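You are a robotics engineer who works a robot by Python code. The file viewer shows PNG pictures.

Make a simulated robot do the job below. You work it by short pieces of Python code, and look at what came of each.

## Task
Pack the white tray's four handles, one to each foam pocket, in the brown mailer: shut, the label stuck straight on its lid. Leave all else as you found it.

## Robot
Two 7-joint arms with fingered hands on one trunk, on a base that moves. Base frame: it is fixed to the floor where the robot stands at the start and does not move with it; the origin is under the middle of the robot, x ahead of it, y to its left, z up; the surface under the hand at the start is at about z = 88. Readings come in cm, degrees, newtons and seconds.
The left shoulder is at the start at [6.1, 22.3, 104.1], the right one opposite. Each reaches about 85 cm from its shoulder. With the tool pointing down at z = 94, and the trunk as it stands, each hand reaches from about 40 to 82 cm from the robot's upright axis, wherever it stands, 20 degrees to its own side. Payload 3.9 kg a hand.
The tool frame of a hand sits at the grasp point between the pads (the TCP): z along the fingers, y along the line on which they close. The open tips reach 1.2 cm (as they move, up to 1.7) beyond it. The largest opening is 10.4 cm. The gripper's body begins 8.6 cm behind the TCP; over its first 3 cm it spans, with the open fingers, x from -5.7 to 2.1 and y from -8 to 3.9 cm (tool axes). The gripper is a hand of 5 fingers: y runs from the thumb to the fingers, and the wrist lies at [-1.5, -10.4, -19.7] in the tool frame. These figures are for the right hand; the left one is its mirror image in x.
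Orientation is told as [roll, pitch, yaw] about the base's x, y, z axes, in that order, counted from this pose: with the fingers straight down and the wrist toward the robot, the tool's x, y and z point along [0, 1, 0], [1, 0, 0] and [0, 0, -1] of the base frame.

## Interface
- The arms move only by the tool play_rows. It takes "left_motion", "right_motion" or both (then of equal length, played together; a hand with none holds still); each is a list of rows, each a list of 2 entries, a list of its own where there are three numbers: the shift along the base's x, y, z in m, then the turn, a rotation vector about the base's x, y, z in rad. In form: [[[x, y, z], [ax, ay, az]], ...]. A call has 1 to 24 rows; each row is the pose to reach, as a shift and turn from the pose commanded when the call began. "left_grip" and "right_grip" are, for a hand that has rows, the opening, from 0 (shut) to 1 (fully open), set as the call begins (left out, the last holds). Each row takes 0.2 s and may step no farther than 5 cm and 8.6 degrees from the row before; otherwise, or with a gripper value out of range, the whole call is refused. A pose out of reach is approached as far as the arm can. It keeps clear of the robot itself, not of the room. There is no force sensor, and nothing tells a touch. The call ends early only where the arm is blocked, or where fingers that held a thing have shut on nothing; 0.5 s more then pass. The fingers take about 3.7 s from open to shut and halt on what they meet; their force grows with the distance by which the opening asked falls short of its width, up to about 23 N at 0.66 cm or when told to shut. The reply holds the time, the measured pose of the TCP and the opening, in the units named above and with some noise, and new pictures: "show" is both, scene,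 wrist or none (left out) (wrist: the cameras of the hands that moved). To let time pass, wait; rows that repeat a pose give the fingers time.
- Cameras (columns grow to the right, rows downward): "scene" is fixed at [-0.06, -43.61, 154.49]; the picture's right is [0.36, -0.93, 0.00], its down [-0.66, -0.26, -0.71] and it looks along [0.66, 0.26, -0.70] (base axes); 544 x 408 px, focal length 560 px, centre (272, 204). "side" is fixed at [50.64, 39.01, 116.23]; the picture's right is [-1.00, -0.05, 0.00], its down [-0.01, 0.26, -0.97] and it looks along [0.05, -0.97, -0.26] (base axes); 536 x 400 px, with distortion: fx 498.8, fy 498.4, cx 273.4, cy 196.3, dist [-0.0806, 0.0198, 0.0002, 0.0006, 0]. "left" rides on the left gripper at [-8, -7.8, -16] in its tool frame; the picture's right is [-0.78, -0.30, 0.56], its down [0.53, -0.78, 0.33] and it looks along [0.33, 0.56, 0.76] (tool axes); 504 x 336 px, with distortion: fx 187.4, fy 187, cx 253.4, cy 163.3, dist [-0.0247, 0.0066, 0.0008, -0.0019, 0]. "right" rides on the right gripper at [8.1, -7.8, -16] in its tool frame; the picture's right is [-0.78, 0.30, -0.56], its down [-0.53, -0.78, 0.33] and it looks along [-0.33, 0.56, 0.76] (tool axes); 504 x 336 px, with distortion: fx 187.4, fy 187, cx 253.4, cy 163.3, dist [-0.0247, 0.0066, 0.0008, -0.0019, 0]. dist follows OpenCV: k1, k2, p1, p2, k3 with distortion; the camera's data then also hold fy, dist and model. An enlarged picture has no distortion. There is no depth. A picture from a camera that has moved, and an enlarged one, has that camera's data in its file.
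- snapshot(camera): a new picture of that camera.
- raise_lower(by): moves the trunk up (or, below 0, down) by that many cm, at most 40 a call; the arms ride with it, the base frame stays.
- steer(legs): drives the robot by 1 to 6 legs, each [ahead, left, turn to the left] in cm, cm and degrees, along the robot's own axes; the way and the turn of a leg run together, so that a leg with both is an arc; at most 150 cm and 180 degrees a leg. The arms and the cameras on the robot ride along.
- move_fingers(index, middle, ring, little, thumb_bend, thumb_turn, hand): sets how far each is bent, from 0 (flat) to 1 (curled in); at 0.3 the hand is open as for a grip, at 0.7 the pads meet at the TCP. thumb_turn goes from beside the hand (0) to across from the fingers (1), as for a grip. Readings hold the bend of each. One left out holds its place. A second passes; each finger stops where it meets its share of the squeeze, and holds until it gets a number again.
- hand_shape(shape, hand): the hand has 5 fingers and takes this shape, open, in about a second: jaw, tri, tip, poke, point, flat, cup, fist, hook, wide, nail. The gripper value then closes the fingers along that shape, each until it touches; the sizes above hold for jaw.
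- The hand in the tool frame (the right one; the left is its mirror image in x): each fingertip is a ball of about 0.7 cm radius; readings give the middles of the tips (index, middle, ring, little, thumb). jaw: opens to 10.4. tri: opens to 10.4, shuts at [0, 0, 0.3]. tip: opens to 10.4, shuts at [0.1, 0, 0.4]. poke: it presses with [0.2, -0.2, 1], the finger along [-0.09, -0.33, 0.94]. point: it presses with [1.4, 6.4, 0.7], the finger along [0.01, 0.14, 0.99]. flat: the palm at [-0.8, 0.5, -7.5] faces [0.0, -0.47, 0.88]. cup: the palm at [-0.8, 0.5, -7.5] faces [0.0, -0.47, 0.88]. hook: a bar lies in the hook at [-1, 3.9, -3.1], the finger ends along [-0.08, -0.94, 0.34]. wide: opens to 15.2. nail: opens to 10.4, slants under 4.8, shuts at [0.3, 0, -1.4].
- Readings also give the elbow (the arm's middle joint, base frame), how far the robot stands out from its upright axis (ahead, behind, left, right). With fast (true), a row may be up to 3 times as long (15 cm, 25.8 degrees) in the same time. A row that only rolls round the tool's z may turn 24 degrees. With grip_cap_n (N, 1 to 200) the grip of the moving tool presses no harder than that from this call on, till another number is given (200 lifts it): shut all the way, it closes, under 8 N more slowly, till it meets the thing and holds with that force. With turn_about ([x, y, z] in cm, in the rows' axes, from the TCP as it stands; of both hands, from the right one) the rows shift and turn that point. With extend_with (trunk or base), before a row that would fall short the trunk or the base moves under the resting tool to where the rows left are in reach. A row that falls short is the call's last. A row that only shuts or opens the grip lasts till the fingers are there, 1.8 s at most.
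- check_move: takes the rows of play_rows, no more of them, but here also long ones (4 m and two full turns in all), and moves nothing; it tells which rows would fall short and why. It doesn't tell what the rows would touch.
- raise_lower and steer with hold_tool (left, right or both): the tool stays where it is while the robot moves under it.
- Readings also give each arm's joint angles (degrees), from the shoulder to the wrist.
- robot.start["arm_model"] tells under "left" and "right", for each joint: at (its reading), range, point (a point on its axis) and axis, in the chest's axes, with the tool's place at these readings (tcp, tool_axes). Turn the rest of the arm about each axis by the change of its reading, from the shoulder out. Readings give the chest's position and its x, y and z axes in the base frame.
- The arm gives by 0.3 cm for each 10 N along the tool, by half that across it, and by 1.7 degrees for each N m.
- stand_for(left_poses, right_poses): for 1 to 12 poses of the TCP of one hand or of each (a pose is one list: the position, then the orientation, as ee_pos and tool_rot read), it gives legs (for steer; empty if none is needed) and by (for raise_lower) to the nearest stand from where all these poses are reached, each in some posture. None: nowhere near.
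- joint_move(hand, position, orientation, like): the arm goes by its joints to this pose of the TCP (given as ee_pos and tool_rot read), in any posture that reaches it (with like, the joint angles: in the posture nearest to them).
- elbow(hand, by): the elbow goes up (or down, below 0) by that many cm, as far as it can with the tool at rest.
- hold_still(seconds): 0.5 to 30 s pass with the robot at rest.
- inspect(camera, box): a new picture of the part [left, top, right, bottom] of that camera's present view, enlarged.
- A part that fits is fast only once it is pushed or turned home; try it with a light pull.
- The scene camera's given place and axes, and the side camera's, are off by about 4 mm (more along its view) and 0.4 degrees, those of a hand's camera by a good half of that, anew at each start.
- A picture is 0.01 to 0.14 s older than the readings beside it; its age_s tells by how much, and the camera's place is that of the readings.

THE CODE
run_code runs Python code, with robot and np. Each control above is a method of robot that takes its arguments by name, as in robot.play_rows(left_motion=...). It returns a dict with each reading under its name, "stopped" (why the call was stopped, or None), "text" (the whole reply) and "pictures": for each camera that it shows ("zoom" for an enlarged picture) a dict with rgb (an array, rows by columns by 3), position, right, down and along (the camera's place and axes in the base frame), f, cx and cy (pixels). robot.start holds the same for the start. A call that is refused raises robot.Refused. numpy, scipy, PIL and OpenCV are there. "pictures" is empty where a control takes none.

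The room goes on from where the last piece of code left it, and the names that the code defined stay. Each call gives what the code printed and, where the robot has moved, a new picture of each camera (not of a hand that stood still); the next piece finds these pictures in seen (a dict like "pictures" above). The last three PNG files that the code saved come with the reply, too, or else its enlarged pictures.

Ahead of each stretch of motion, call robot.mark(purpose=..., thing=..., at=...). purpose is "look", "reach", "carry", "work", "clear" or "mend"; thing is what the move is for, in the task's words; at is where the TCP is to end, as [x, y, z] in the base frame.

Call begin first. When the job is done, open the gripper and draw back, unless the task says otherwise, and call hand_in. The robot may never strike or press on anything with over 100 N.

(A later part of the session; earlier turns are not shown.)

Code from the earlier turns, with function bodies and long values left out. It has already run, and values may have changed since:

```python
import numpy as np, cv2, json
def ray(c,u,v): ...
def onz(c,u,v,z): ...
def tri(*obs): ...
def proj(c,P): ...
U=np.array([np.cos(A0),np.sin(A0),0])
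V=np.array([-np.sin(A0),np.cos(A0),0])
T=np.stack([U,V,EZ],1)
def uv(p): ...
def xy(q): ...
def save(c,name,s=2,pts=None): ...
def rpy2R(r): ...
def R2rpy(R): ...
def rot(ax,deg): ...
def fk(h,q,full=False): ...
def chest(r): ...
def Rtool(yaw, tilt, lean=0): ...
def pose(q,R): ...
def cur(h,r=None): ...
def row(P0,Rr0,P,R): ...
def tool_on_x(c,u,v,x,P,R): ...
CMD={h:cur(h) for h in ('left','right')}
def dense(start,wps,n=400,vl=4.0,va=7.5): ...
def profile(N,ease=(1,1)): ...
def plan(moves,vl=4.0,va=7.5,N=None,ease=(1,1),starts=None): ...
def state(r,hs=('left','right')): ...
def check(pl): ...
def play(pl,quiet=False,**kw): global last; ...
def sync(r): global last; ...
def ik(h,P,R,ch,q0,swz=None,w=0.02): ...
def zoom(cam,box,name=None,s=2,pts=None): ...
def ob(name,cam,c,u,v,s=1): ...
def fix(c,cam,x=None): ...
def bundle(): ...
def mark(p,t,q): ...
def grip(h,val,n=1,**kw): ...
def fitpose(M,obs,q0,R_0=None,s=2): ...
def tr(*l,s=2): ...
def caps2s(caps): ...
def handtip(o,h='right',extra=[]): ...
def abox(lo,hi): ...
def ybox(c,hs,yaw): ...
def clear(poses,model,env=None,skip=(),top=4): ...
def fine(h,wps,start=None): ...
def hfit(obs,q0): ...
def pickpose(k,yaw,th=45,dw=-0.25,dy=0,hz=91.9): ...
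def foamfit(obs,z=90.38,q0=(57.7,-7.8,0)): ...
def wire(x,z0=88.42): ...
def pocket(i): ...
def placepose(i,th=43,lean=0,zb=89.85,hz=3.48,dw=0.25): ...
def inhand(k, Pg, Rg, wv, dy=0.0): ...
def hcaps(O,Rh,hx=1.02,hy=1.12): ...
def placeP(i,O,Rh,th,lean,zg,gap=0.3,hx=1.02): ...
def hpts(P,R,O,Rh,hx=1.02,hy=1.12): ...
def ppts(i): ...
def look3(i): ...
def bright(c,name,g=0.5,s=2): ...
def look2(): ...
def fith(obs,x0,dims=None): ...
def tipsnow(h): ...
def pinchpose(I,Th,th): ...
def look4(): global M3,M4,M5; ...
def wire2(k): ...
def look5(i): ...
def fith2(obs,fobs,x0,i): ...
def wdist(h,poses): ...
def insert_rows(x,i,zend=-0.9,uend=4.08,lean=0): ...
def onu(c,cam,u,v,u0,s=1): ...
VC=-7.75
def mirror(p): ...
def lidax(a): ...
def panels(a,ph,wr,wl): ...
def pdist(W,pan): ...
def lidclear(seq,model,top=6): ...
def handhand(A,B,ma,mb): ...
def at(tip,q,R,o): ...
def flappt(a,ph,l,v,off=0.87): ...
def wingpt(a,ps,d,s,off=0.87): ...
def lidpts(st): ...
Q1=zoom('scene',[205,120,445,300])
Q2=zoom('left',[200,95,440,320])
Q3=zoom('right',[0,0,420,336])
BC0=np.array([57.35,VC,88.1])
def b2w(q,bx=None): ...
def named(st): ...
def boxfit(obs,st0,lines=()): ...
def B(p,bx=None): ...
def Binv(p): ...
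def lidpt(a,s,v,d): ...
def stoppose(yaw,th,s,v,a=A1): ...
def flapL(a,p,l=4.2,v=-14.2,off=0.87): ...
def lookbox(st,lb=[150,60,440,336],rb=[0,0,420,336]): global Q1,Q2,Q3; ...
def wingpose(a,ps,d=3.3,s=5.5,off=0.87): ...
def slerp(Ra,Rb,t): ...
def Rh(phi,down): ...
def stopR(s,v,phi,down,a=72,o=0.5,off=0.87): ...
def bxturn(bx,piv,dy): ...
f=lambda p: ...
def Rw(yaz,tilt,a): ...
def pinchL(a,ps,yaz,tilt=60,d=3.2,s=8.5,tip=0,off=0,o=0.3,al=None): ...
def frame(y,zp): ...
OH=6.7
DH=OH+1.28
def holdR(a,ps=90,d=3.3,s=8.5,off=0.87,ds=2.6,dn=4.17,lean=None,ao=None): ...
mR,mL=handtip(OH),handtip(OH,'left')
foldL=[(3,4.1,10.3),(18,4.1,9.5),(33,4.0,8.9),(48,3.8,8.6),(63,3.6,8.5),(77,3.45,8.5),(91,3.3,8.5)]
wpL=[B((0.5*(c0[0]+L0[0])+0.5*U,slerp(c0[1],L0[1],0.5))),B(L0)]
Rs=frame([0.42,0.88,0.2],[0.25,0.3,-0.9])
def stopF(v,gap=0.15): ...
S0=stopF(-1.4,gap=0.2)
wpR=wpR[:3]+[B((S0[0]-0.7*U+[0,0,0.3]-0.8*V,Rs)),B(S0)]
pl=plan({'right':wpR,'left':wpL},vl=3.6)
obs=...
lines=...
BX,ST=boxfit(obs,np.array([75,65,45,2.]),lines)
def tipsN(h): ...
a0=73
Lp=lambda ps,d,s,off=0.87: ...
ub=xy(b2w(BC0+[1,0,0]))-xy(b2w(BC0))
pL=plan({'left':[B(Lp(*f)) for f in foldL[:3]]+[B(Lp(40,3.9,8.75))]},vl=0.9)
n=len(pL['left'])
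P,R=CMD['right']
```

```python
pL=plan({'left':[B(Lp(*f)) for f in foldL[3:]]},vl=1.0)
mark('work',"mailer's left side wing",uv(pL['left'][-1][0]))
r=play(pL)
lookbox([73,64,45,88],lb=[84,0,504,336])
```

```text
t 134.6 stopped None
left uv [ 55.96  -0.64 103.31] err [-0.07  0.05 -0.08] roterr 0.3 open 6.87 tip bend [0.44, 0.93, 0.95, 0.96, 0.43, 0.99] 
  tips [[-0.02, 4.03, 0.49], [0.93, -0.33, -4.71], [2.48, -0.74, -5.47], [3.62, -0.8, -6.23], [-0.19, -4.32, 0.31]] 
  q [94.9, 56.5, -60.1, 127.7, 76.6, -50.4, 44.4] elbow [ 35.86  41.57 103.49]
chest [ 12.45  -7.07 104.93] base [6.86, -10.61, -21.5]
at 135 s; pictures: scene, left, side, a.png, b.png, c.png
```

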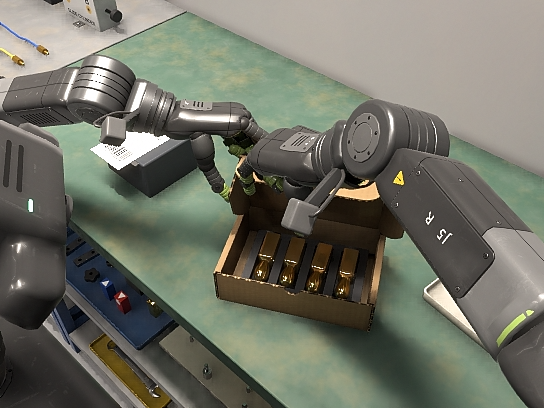

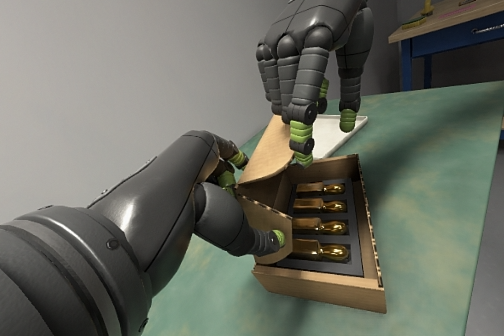

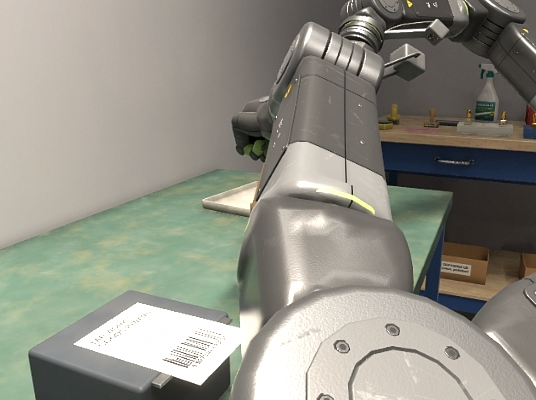

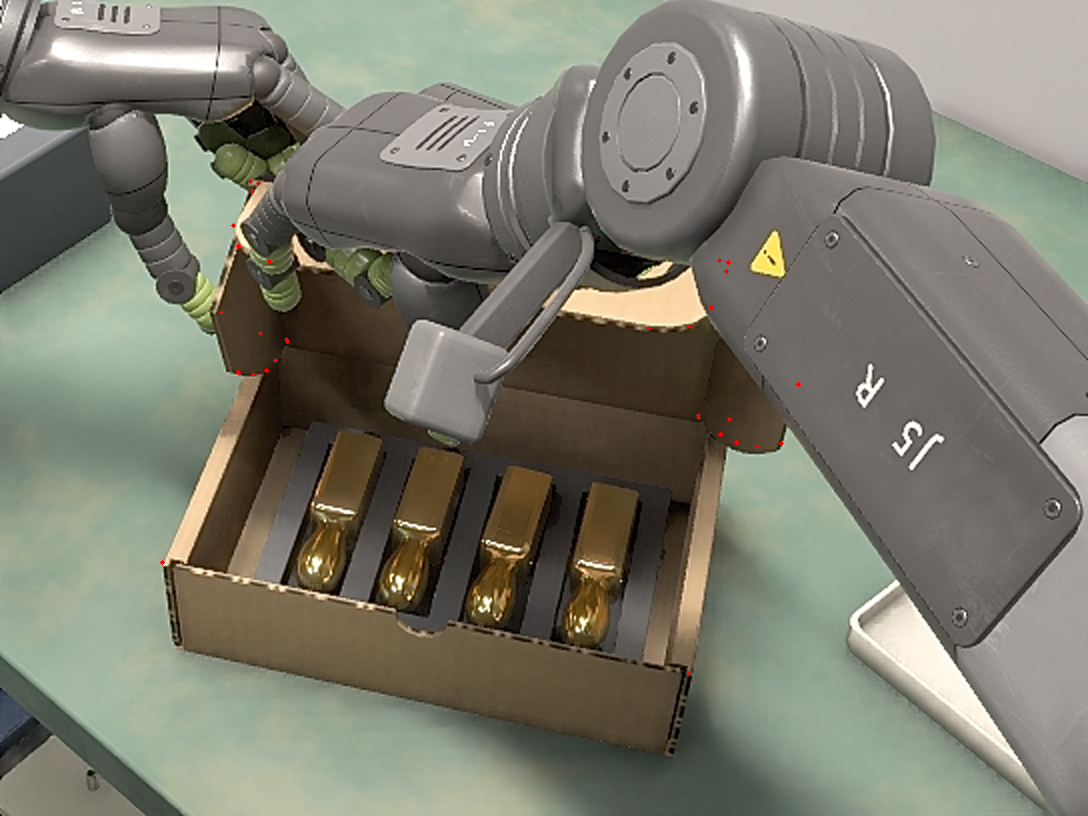

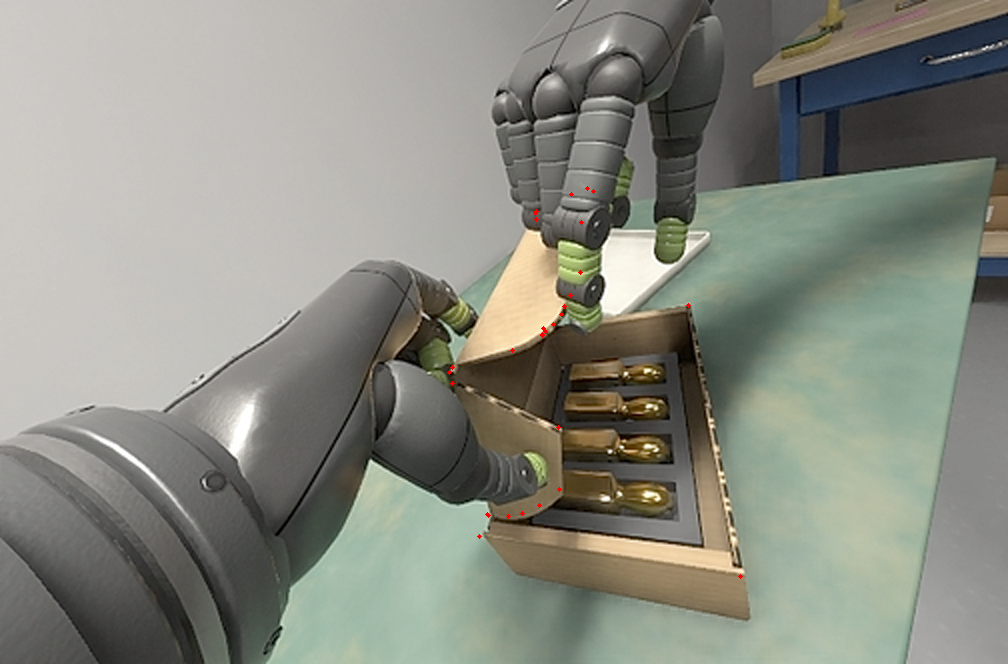

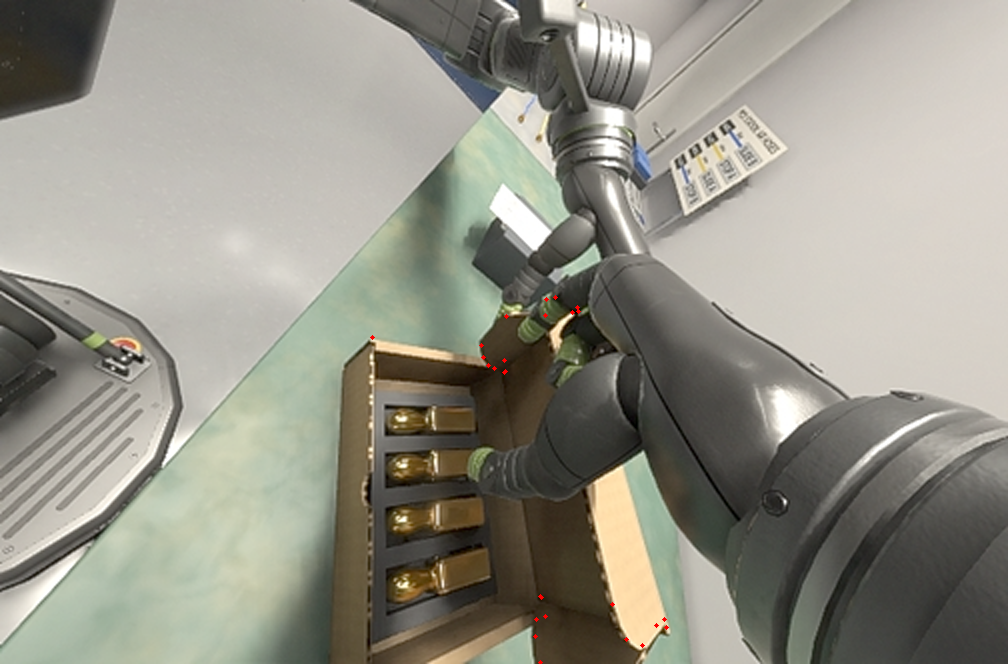

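```python
ST=np.array([73,64,45,86.])
r0=Binv(CMD['right']); H0=holdR(a0,38,3.4,8.6,1.1,lean=0.05); print(uv(H0[0]),uv(holdR(a0,90,lean=-0.1)[0]))
wn=[(r0[0]-0.9*U-1.5*V+[0,0,1.0],Rs),(xy([53.5,-13,109.6]),Rs),(xy([60.0,-19.0,109.2]),slerp(Rs,H0[1],0.6)),H0]
fo=[holdR(a0,p,lean=l) for p,l in ((55,0.0),(73,-0.05),(91,-0.1))]
FR=fine('right',[B(p) for p in wn])
lidclear([(Binv(p),ST) for p in FR[8:]],mR,4); handhand(FR,[CMD['left']]*100,mR,mL)
lidclear([(p,[a0,64,ps,86]) for p,ps in zip(fo,(55,73,91))],mR,4)
pl=plan({'right':[B(p) for p in wn]},vl=3.6)
low=[holdR(a,lean=-0.1+(73-a)*0.006) for a in (65,55,45,35,28)]
check({'right':pl['right']+[B(p) for p in fo+low]})
lidclear([(p,[a,64,90,90]) for p,a in zip(low,(65,55,45,35,28))],mR,5)
handhand(low,[mirror(holdR(a,lean=-0.1)) for a in (65,55,45,35,28)],mR,mL)
```

```text
[ 62.11 -17.72 104.11] [ 60.19 -15.25 103.4 ]
[('flap', (0.46, 'itip', 0)), ('wR', (0.71, 'ttip', 91)), ('lid', (2.11, 'itip', 91)), ('wL', (6.25, 'itip', 0))]
hand-hand (4.5, 'curl', 'iprox', 0)
[('lid', (0.01, 'itip', 2)), ('wR', (0.08, 'ttip', 2)), ('flap', (0.6, 'curl', 2)), ('rwall', (6.5, 'ttip', 2))]
17 rows: every row is in reach
[('lid', (0.02, 'itip', 4)), ('wR', (0.08, 'ttip', 0)), ('rwall', (0.41, 'ttip', 4)), ('flap', (0.94, 'curl', 0)), ('front', (3.9, 'ttip', 4))]
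hand-hand (7.0, 'itip', 'itip', 4)
at 135 s; pictures: scene, side
```

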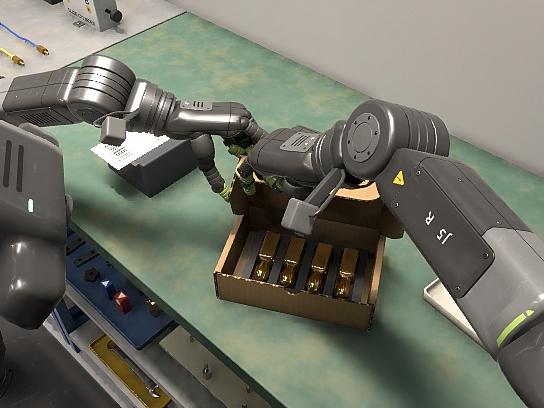

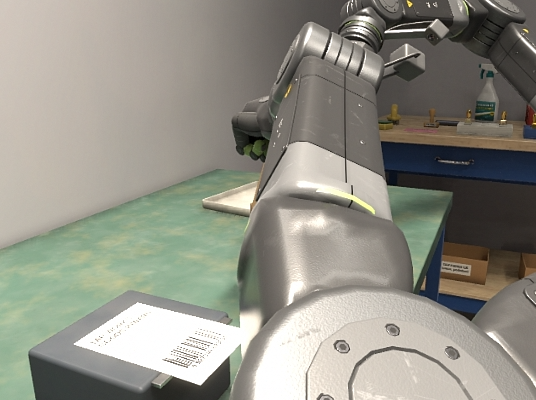

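```python
mark('reach',"mailer's right side wing",uv(pl['right'][-1][0]))
r=play(pl)
lookbox([73,64,45,86],lb=[84,0,504,336])
```

```text
t 137.0 stopped None
right uv [ 65.79 -15.13 104.18] err [-0.05  0.07  0.07] roterr 0.4 open 6.59 tip bend [0.44, 0.93, 0.95, 0.96, 0.44, 1.0] 
  tips [[0.05, 3.96, 0.38], [-0.78, -0.36, -4.75], [-2.51, -0.7, -5.51], [-3.65, -0.74, -6.17], [0.04, -4.16, 0.33]] 
  q [-58.5, 146.0, 73.5, 64.1, -9.9, 73.8, 111.3] elbow [ 42.93 -45.88 113.75]
chest [ 12.58  -7.   104.89] base [6.86, -10.62, -21.5]
at 137 s; pictures: scene, right, side, a.png, b.png, c.png
```

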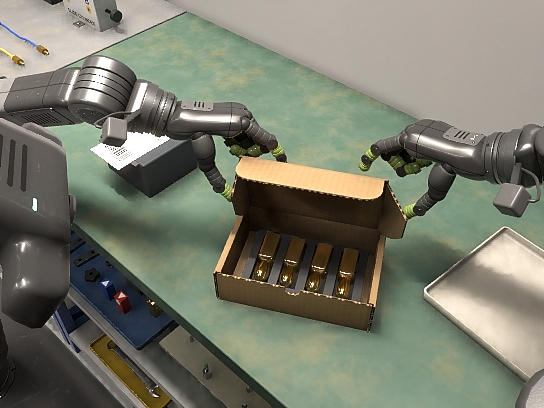

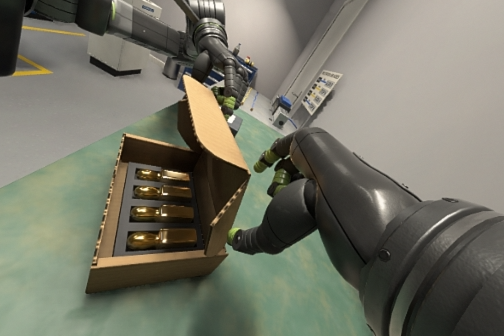

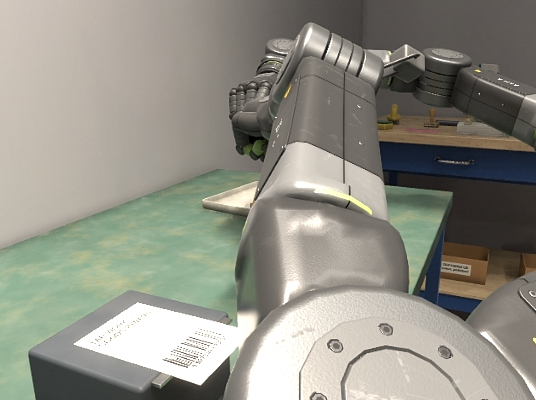

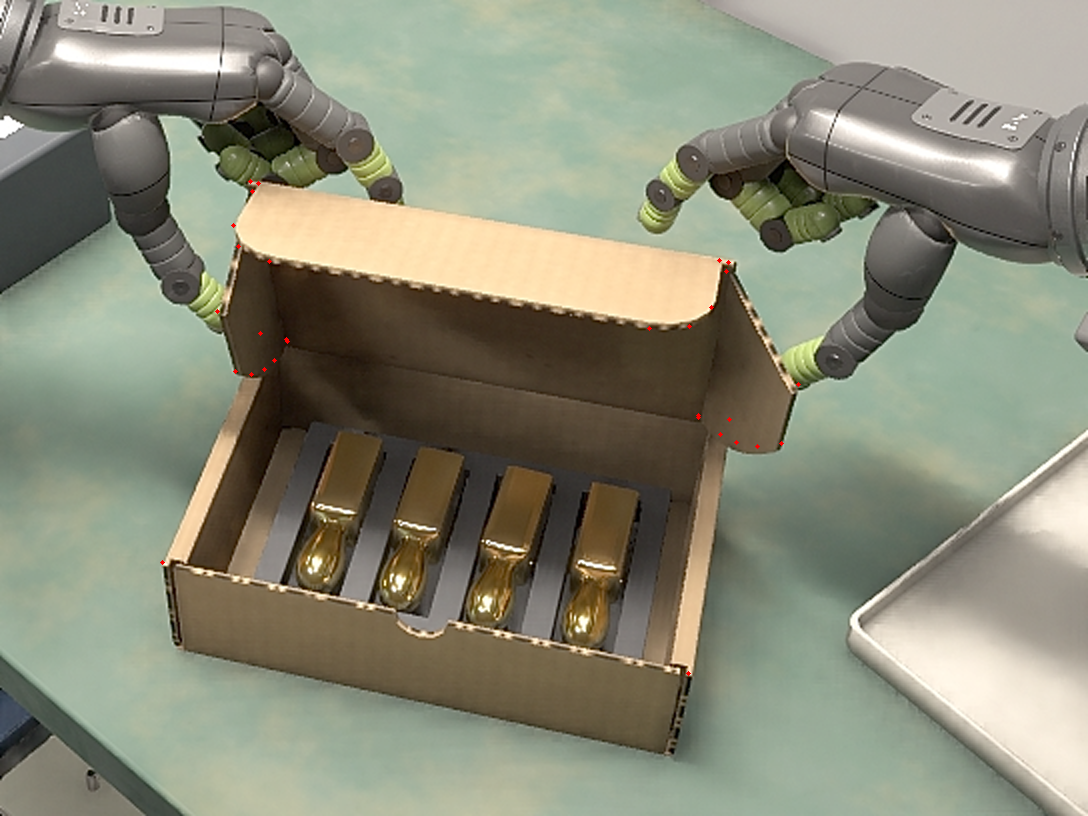

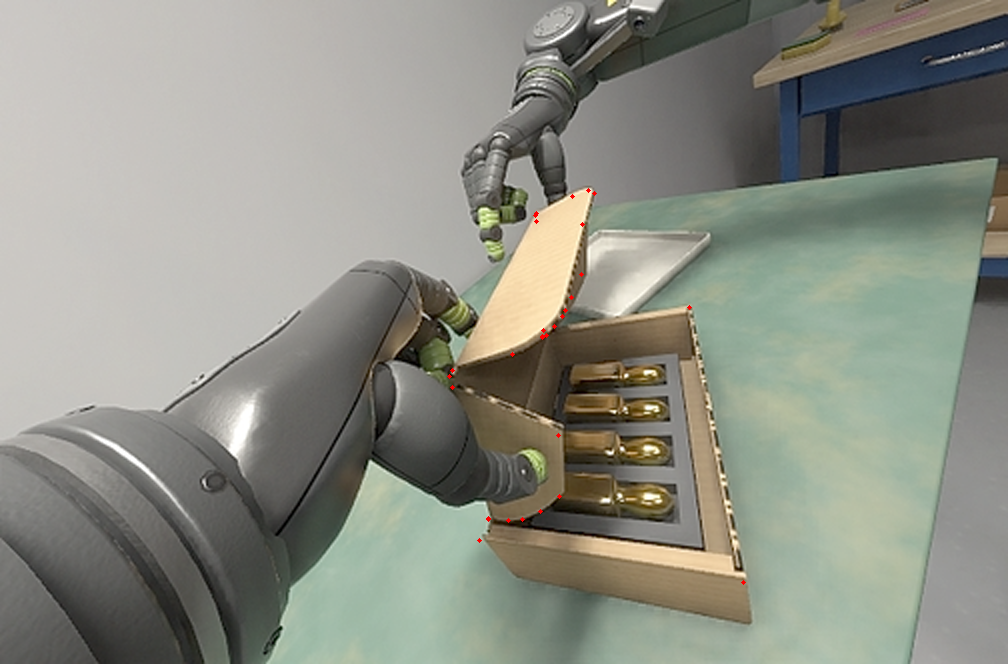

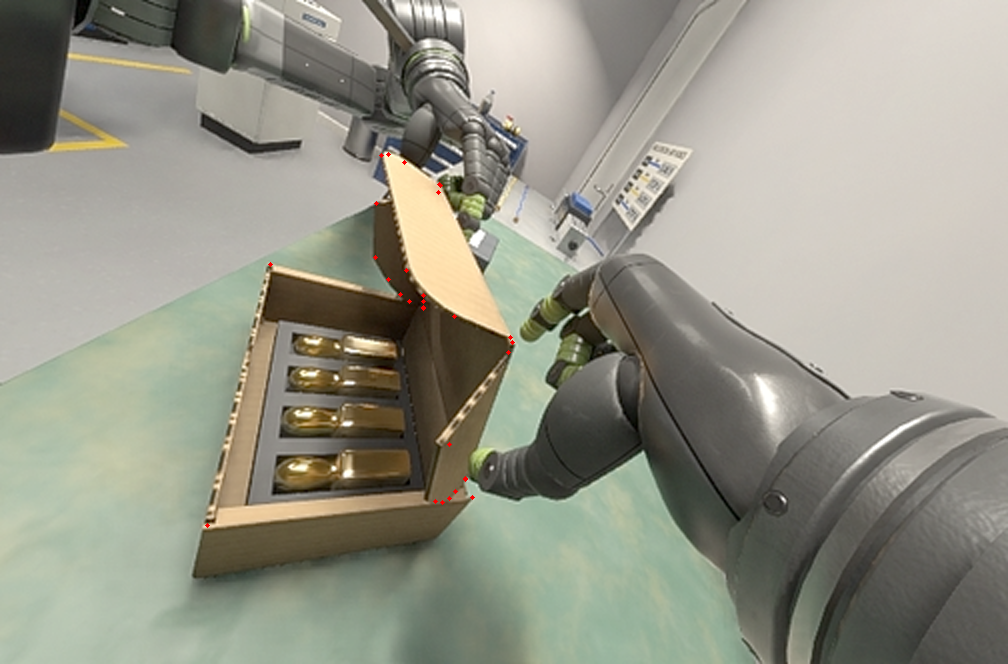

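```python
pl=plan({'right':[B(p) for p in fo]},vl=1.1)
mark('work',"mailer's right side wing",uv(pl['right'][-1][0]))
r=play(pl)
lookbox([73,64,88,88],lb=[84,0,504,336])
```

```text
t 138.5 stopped None
right uv [ 62.84 -14.   103.44] err [-0.11 -0.14  0.05] roterr 0.3 open 6.98 tip bend [0.44, 0.93, 0.95, 0.96, 0.42, 1.0] 
  tips [[0.05, 3.96, 0.38], [-0.78, -0.36, -4.75], [-2.51, -0.7, -5.51], [-3.65, -0.74, -6.17], [-0.14, -4.32, 0.3]] 
  q [-61.4, 146.6, 76.5, 66.1, -9.7, 76.9, 116.0] elbow [ 43.29 -45.96 112.46]
chest [ 12.57  -7.15 104.94] base [6.87, -10.62, -21.5]
at 139 s; pictures: scene, right, side, a.png, b.png, c.png
```

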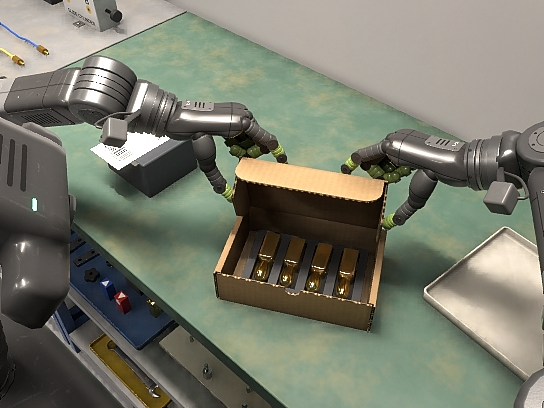

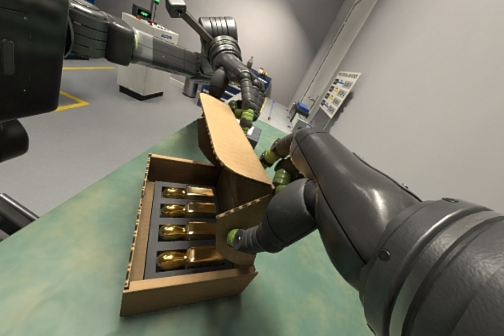

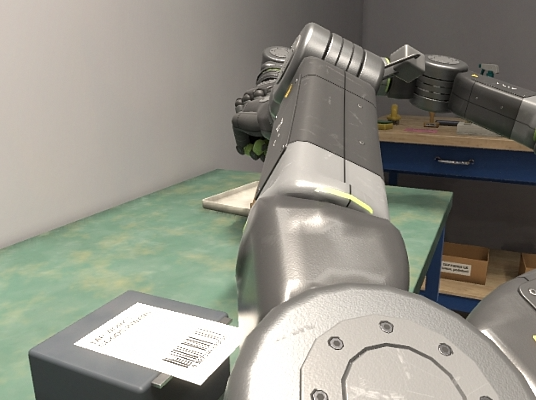

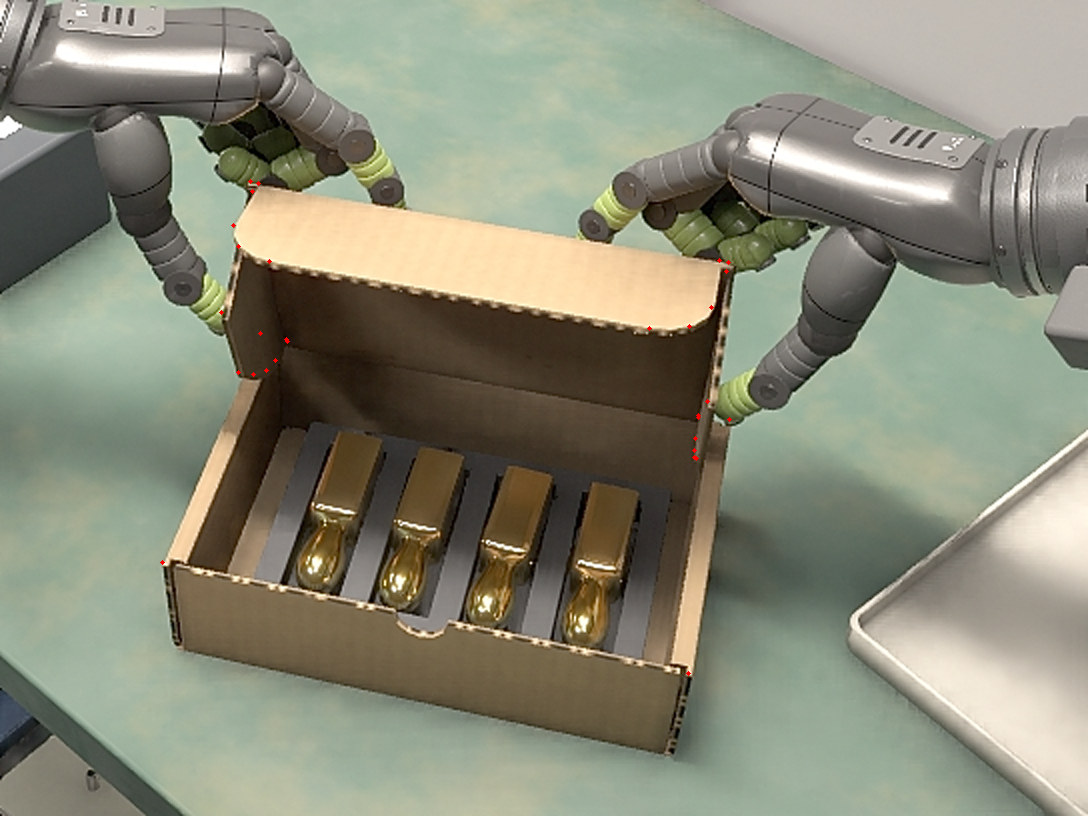

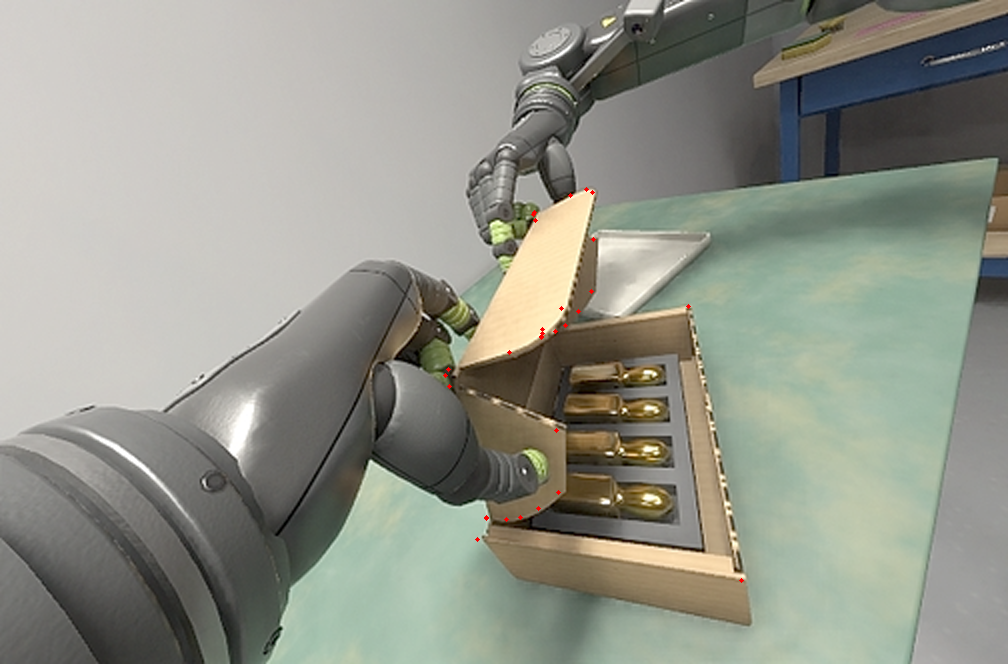

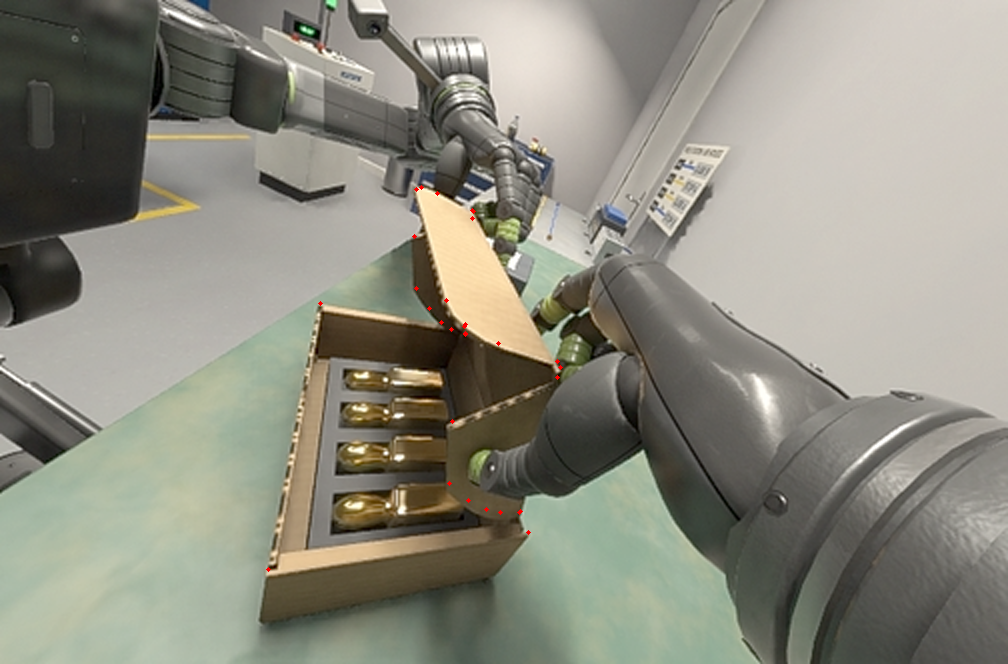

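```python
As=(68,62,55,47,40,33)
leanR=lambda a:-0.1+(73-a)*0.006
pl=plan({'right':[B(holdR(a,92.5,lean=leanR(a))) for a in As],'left':[B(mirror(holdR(a,92.5,lean=-0.1))) for a in As]},vl=1.0)
if check(pl):
    mark('work',"mailer's lid",uv(pl['right'][-1][0]))
    r=play(pl)
    lookbox([33,64,88,88],lb=[84,0,504,336])
```

```text
9 rows: every row is in reach
t 140.9 stopped None
right uv [ 58.65 -16.09  98.77] err [0.08 0.01 0.12] roterr 0.1 open 7.2 tip bend [0.44, 0.93, 0.95, 0.96, 0.42, 1.0] 
  tips [[0.05, 3.96, 0.38], [-0.78, -0.36, -4.75], [-2.51, -0.7, -5.51], [-3.65, -0.74, -6.17], [0.23, -4.3, 0.37]] 
  q [-61.1, 137.3, 66.3, 80.7, 2.2, 74.4, 79.1] elbow [ 40.5  -50.47 111.6 ]
left uv [51.8  -3.27 98.81] err [ 0.04 -0.28  0.16] roterr 0.3 open 6.63 tip bend [0.44, 0.93, 0.95, 0.96, 0.45, 1.0] 
  tips [[0.01, 4.06, 0.44], [0.92, -0.43, -4.62], [2.48, -0.74, -5.47], [3.62, -0.8, -6.23], [-0.25, -4.15, 0.28]] 
  q [83.6, 60.9, -63.2, 132.0, 87.4, -29.5, 9.9] elbow [ 33.2   42.95 100.41]
chest [ 12.36  -7.24 105.09] base [6.86, -10.62, -21.5]
at 141 s; pictures: scene, right, left, side, a.png, b.png, c.png
```

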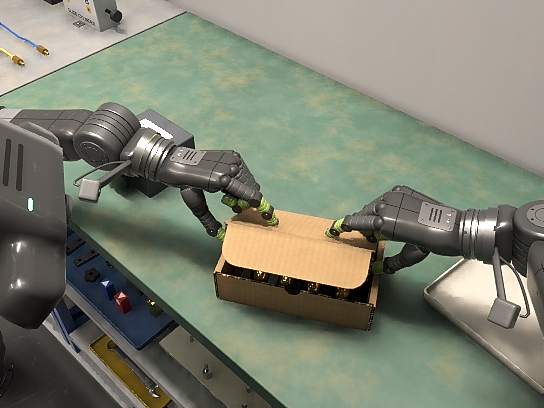

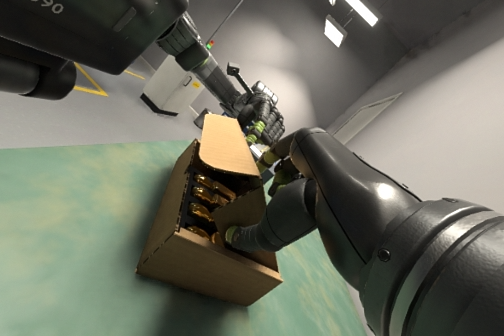

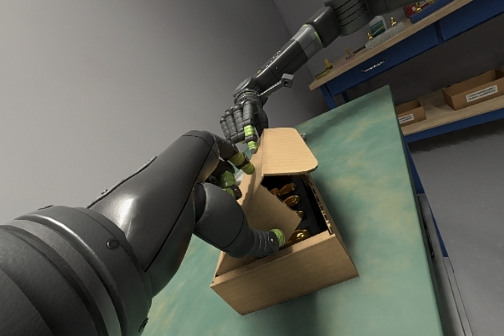

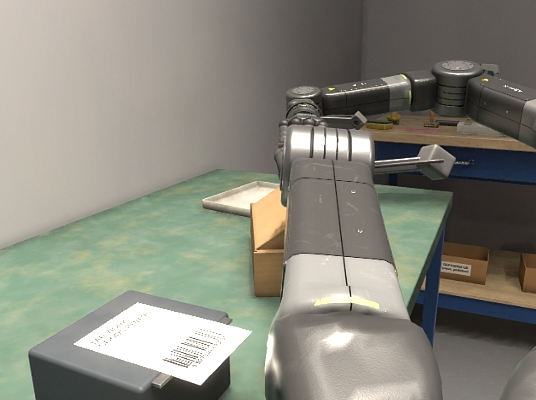

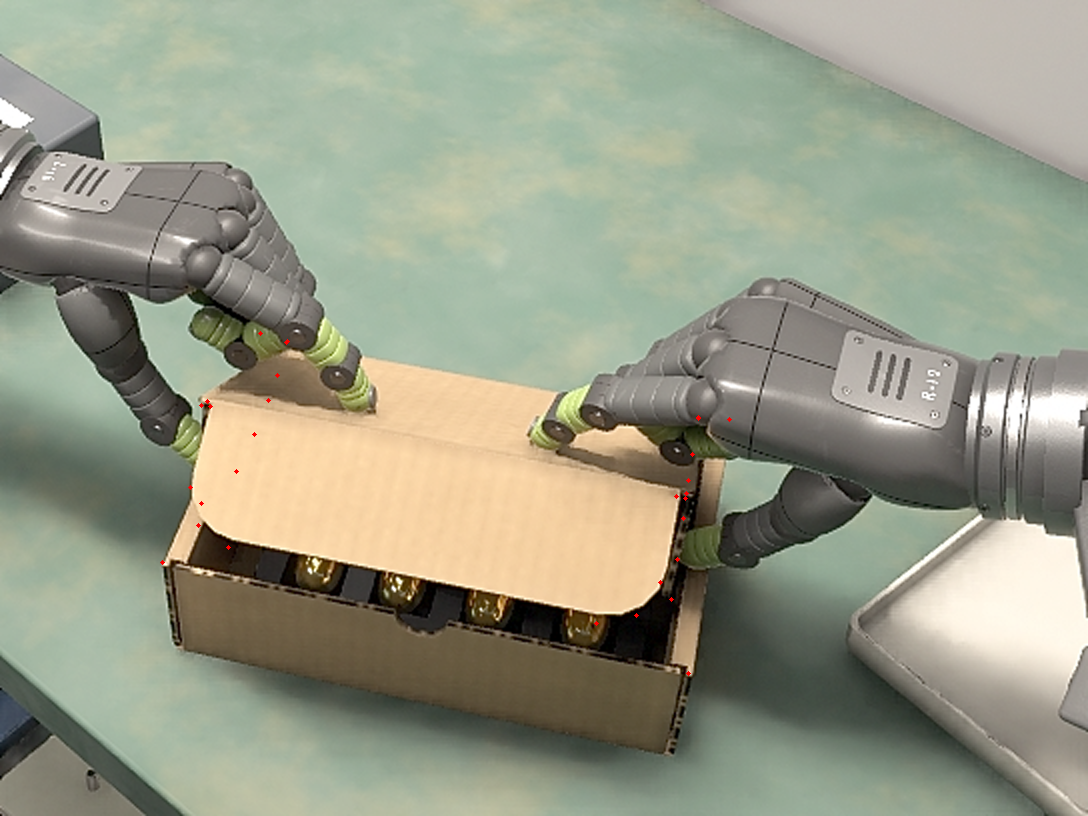

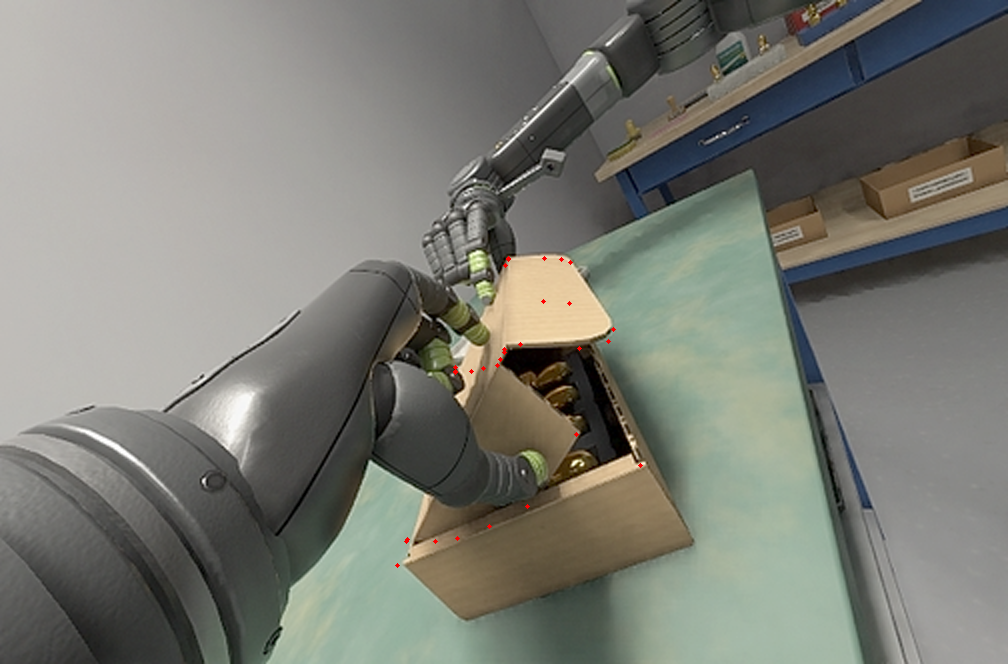

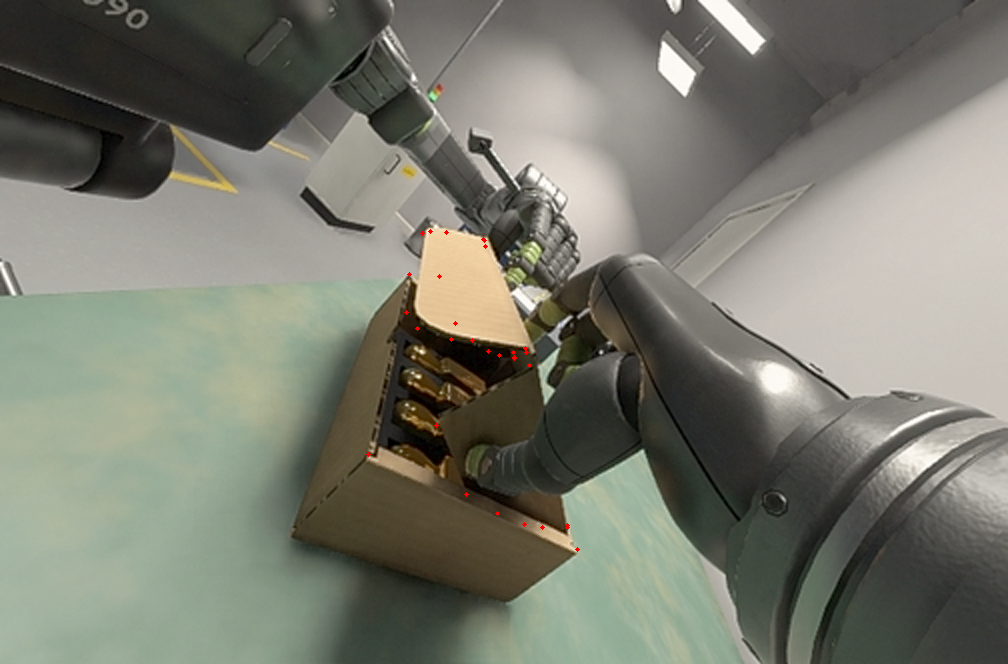

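```python
obs=[('scene',Q1,'FLt',164,562),('scene',Q1,'FRt',691,671),('scene',Q1,'FRb',673,757),('scene',Q1,'FLb',173,646),
('scene',Q1,'lidL',204,401),('scene',Q1,'lidR',688,494),
('left',Q2,'lidL',504,351),('left',Q2,'wL1',578,434),('left',Q2,'FLt',644,461),('left',Q2,'FLb',692,541),
('right',Q3,'lidR',531,352),('right',Q3,'wR1',438,418),('right',Q3,'FLt',409,277),('right',Q3,'FRt',369,456),('right',Q3,'FRb',292,535)]
lines=[('scene',Q1,300,552),('scene',Q1,550,601),('left',Q2,590,288),('left',Q2,606,316),('right',Q3,421,260),('right',Q3,415,295)]
BX,ST=boxfit(obs,np.array([33,64,90,90.]),lines)
print(tipsN('left'),tipsN('right'))
def lidR(a,s=None):
    s=11.1+(33-a)*0.03 if s is None else s
    I=lidpt(a,s,VC-4.1,-0.87); dz=I[2]-95.75+min(0,(a-33))*-0.012; du=-0.05
    y=np.array([du,np.sqrt(DH**2-dz**2-du**2),dz]); return at(1,I,frame(y,[0.14,0.45,-0.87]),OH)
Rp=frame([0,1,0],[np.sin(np.radians(36)),0,-np.cos(np.radians(36))])
def pushL(a,ph,l,off=0.87): return mirror(at(0,flappt(a,ph,l,VC-2.6,off),Rp,OH))
c0=Binv(CMD['left']); E=pushL(28,64,3.2,1.5); print(uv(c0[0]),uv(E[0]), uv(lidR(33)[0]),uv(Binv(CMD['right'])[0]))
wn=[(c0[0]+T@[-1.6,0.6,1.9],slerp(c0[1],E[1],0.3)),(xy([49.8,-2.5,101.2]),slerp(c0[1],E[1],0.72)),E]
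FL=fine('left',[B(p) for p in wn]); lidclear([(Binv(p),[33-5*i/99,64,88,85]) for i,p in enumerate(FL)][8:],mL,5)
seq=[(28,64,3.2),(27.5,78,3.3),(27,94,3.3),(26.5,110,3.2),(23,111,3.0),(19,109,2.6),(15,106,2.2)]
lidclear([(pushL(*s),[s[0],s[1],85,85]) for s in seq],mL,5); lidclear([(lidR(a),[a,100,85,85]) for a in (33,28,23,19,15,8,0)],mR,5)
handhand([lidR(s[0]) for s in seq],[pushL(*s) for s in seq],mR,mL)
plA=plan({'left':[B(p) for p in wn],'right':[B(lidR(30.5)),B(lidR(28))]})
check({'left':plA['left']+[B(pushL(*s)) for s in seq],'right':plA['right']+[B(lidR(s[0])) for s in seq]}); check({'right':[B(lidR(a)) for a in (28,23,19,15,8,0)]})
print(wdist('left',[B(p) for p in wn]+[B(pushL(*s)) for s in seq]))
```

```text
box [-0.32 -0.88 27.91] lid,flap,wR,wL [34.02 58.69 92.65 84.41] rms 0.73
[[ 55.27  -3.86 100.9 ]
 [ 54.9    2.73  95.9 ]] [[ 55.29 -11.71 100.7 ]
 [ 55.   -17.91  95.9 ]]
[55.34 -0.3  98.65] [ 48.62  -5.15 100.04] [ 55.34 -15.12  98.56] [ 55.21 -15.07  98.65]
[('flap', (-0.17, 'ttip', 57)), ('wL', (0.1, 'ttip', 0)), ('lid', (0.14, 'itip', 33)), ('lwall', (1.98, 'ttip', 0)), ('front', (4.39, 'ttip', 0))]
[('flap', (-0.0, 'itip', 0)), ('front', (0.57, 'itip', 6)), ('lid', (0.77, 'curl', 4)), ('wL', (2.66, 'ttip', 6)), ('lwall', (3.11, 'ttip', 6))]
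[('wR', (-0.46, 'ttip', 0)), ('lid', (0.0, 'itip', 5)), ('flap', (0.81, 'itip', 6)), ('rwall', (0.91, 'ttip', 2)), ('front', (1.01, 'itip', 6))]
hand-hand (2.8, 'imid', 'curl', 6)
16 rows: every row is in reach
6 rows: every row is in reach
[27. 27. 31. 30. 30. 30. 30. 30. 30. 29.]
at 141 s; pictures: scene, side
```

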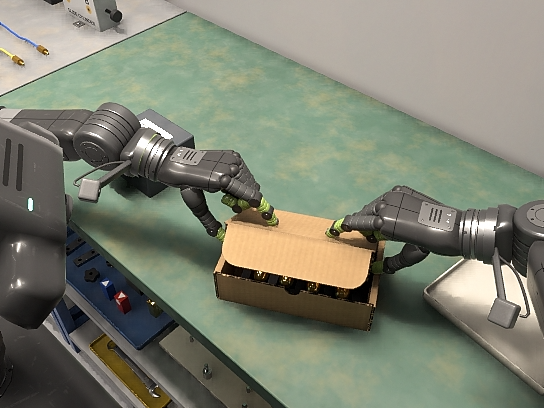

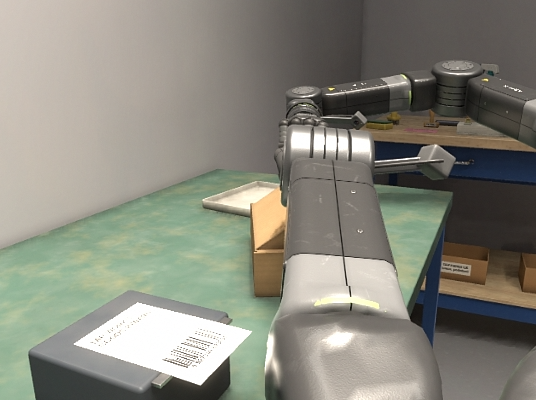

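```python
E=pushL(28,59,3.2,1.4)
wn=[(c0[0]+T@[-1.2,0.9,2.5],slerp(c0[1],E[1],0.3)),(xy([50.3,-1.0,102.0]),slerp(c0[1],E[1],0.72)),E]
FL=fine('left',[B(p) for p in wn]); lidclear([(Binv(p),[34-6*i/99,59,88,85]) for i,p in enumerate(FL)][12:],mL,5)
plA=plan({'left':[B(p) for p in wn],'right':[B(lidR(30.3)),B(lidR(27.5))]})
if check(plA):
    mark('reach',"mailer's tuck flap",uv(plA['left'][-1][0]))
    r=play(plA)
    lookbox([28,59,85,84],lb=[84,0,504,336])
```

```text
[('wL', (0.43, 'ttip', 0)), ('lid', (0.49, 'itip', 0)), ('flap', (0.53, 'itip', 87)), ('lwall', (2.68, 'ttip', 0)), ('front', (4.84, 'ttip', 0))]
9 rows: every row is in reach
t 144.2 stopped None
left uv [ 48.12 -10.61 100.36] err [ 0.01 -0.19  0.1 ] roterr 0.2 open 6.87 tip bend [0.44, 0.93, 0.95, 0.96, 0.43, 1.0] 
  tips [[0.01, 4.06, 0.44], [0.92, -0.43, -4.62], [2.48, -0.74, -5.47], [3.62, -0.8, -6.23], [-0.01, -4.16, 0.21]] 
  q [123.6, 14.9, -78.7, 129.4, 68.4, -90.6, 41.8] elbow [ 45.44  21.67 117.21]
right uv [ 58.13 -16.77  98.18] err [-0.02 -0.12  0.03] roterr 0.3 open 6.66 tip bend [0.44, 0.93, 0.95, 0.96, 0.44, 1.0] 
  tips [[0.0, 4.09, 0.36], [-0.83, -0.35, -4.82], [-2.51, -0.7, -5.51], [-3.62, -0.89, -6.13], [-0.01, -4.2, 0.29]] 
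  q [-55.5, 138.0, 60.7, 82.6, 1.9, 74.0, 77.5] elbow [ 40.17 -49.89 113.28]
chest [ 12.59  -7.22 104.66] base [6.86, -10.62, -21.5]
at 144 s; pictures: scene, right, left, side, a.png, b.png, c.png
```

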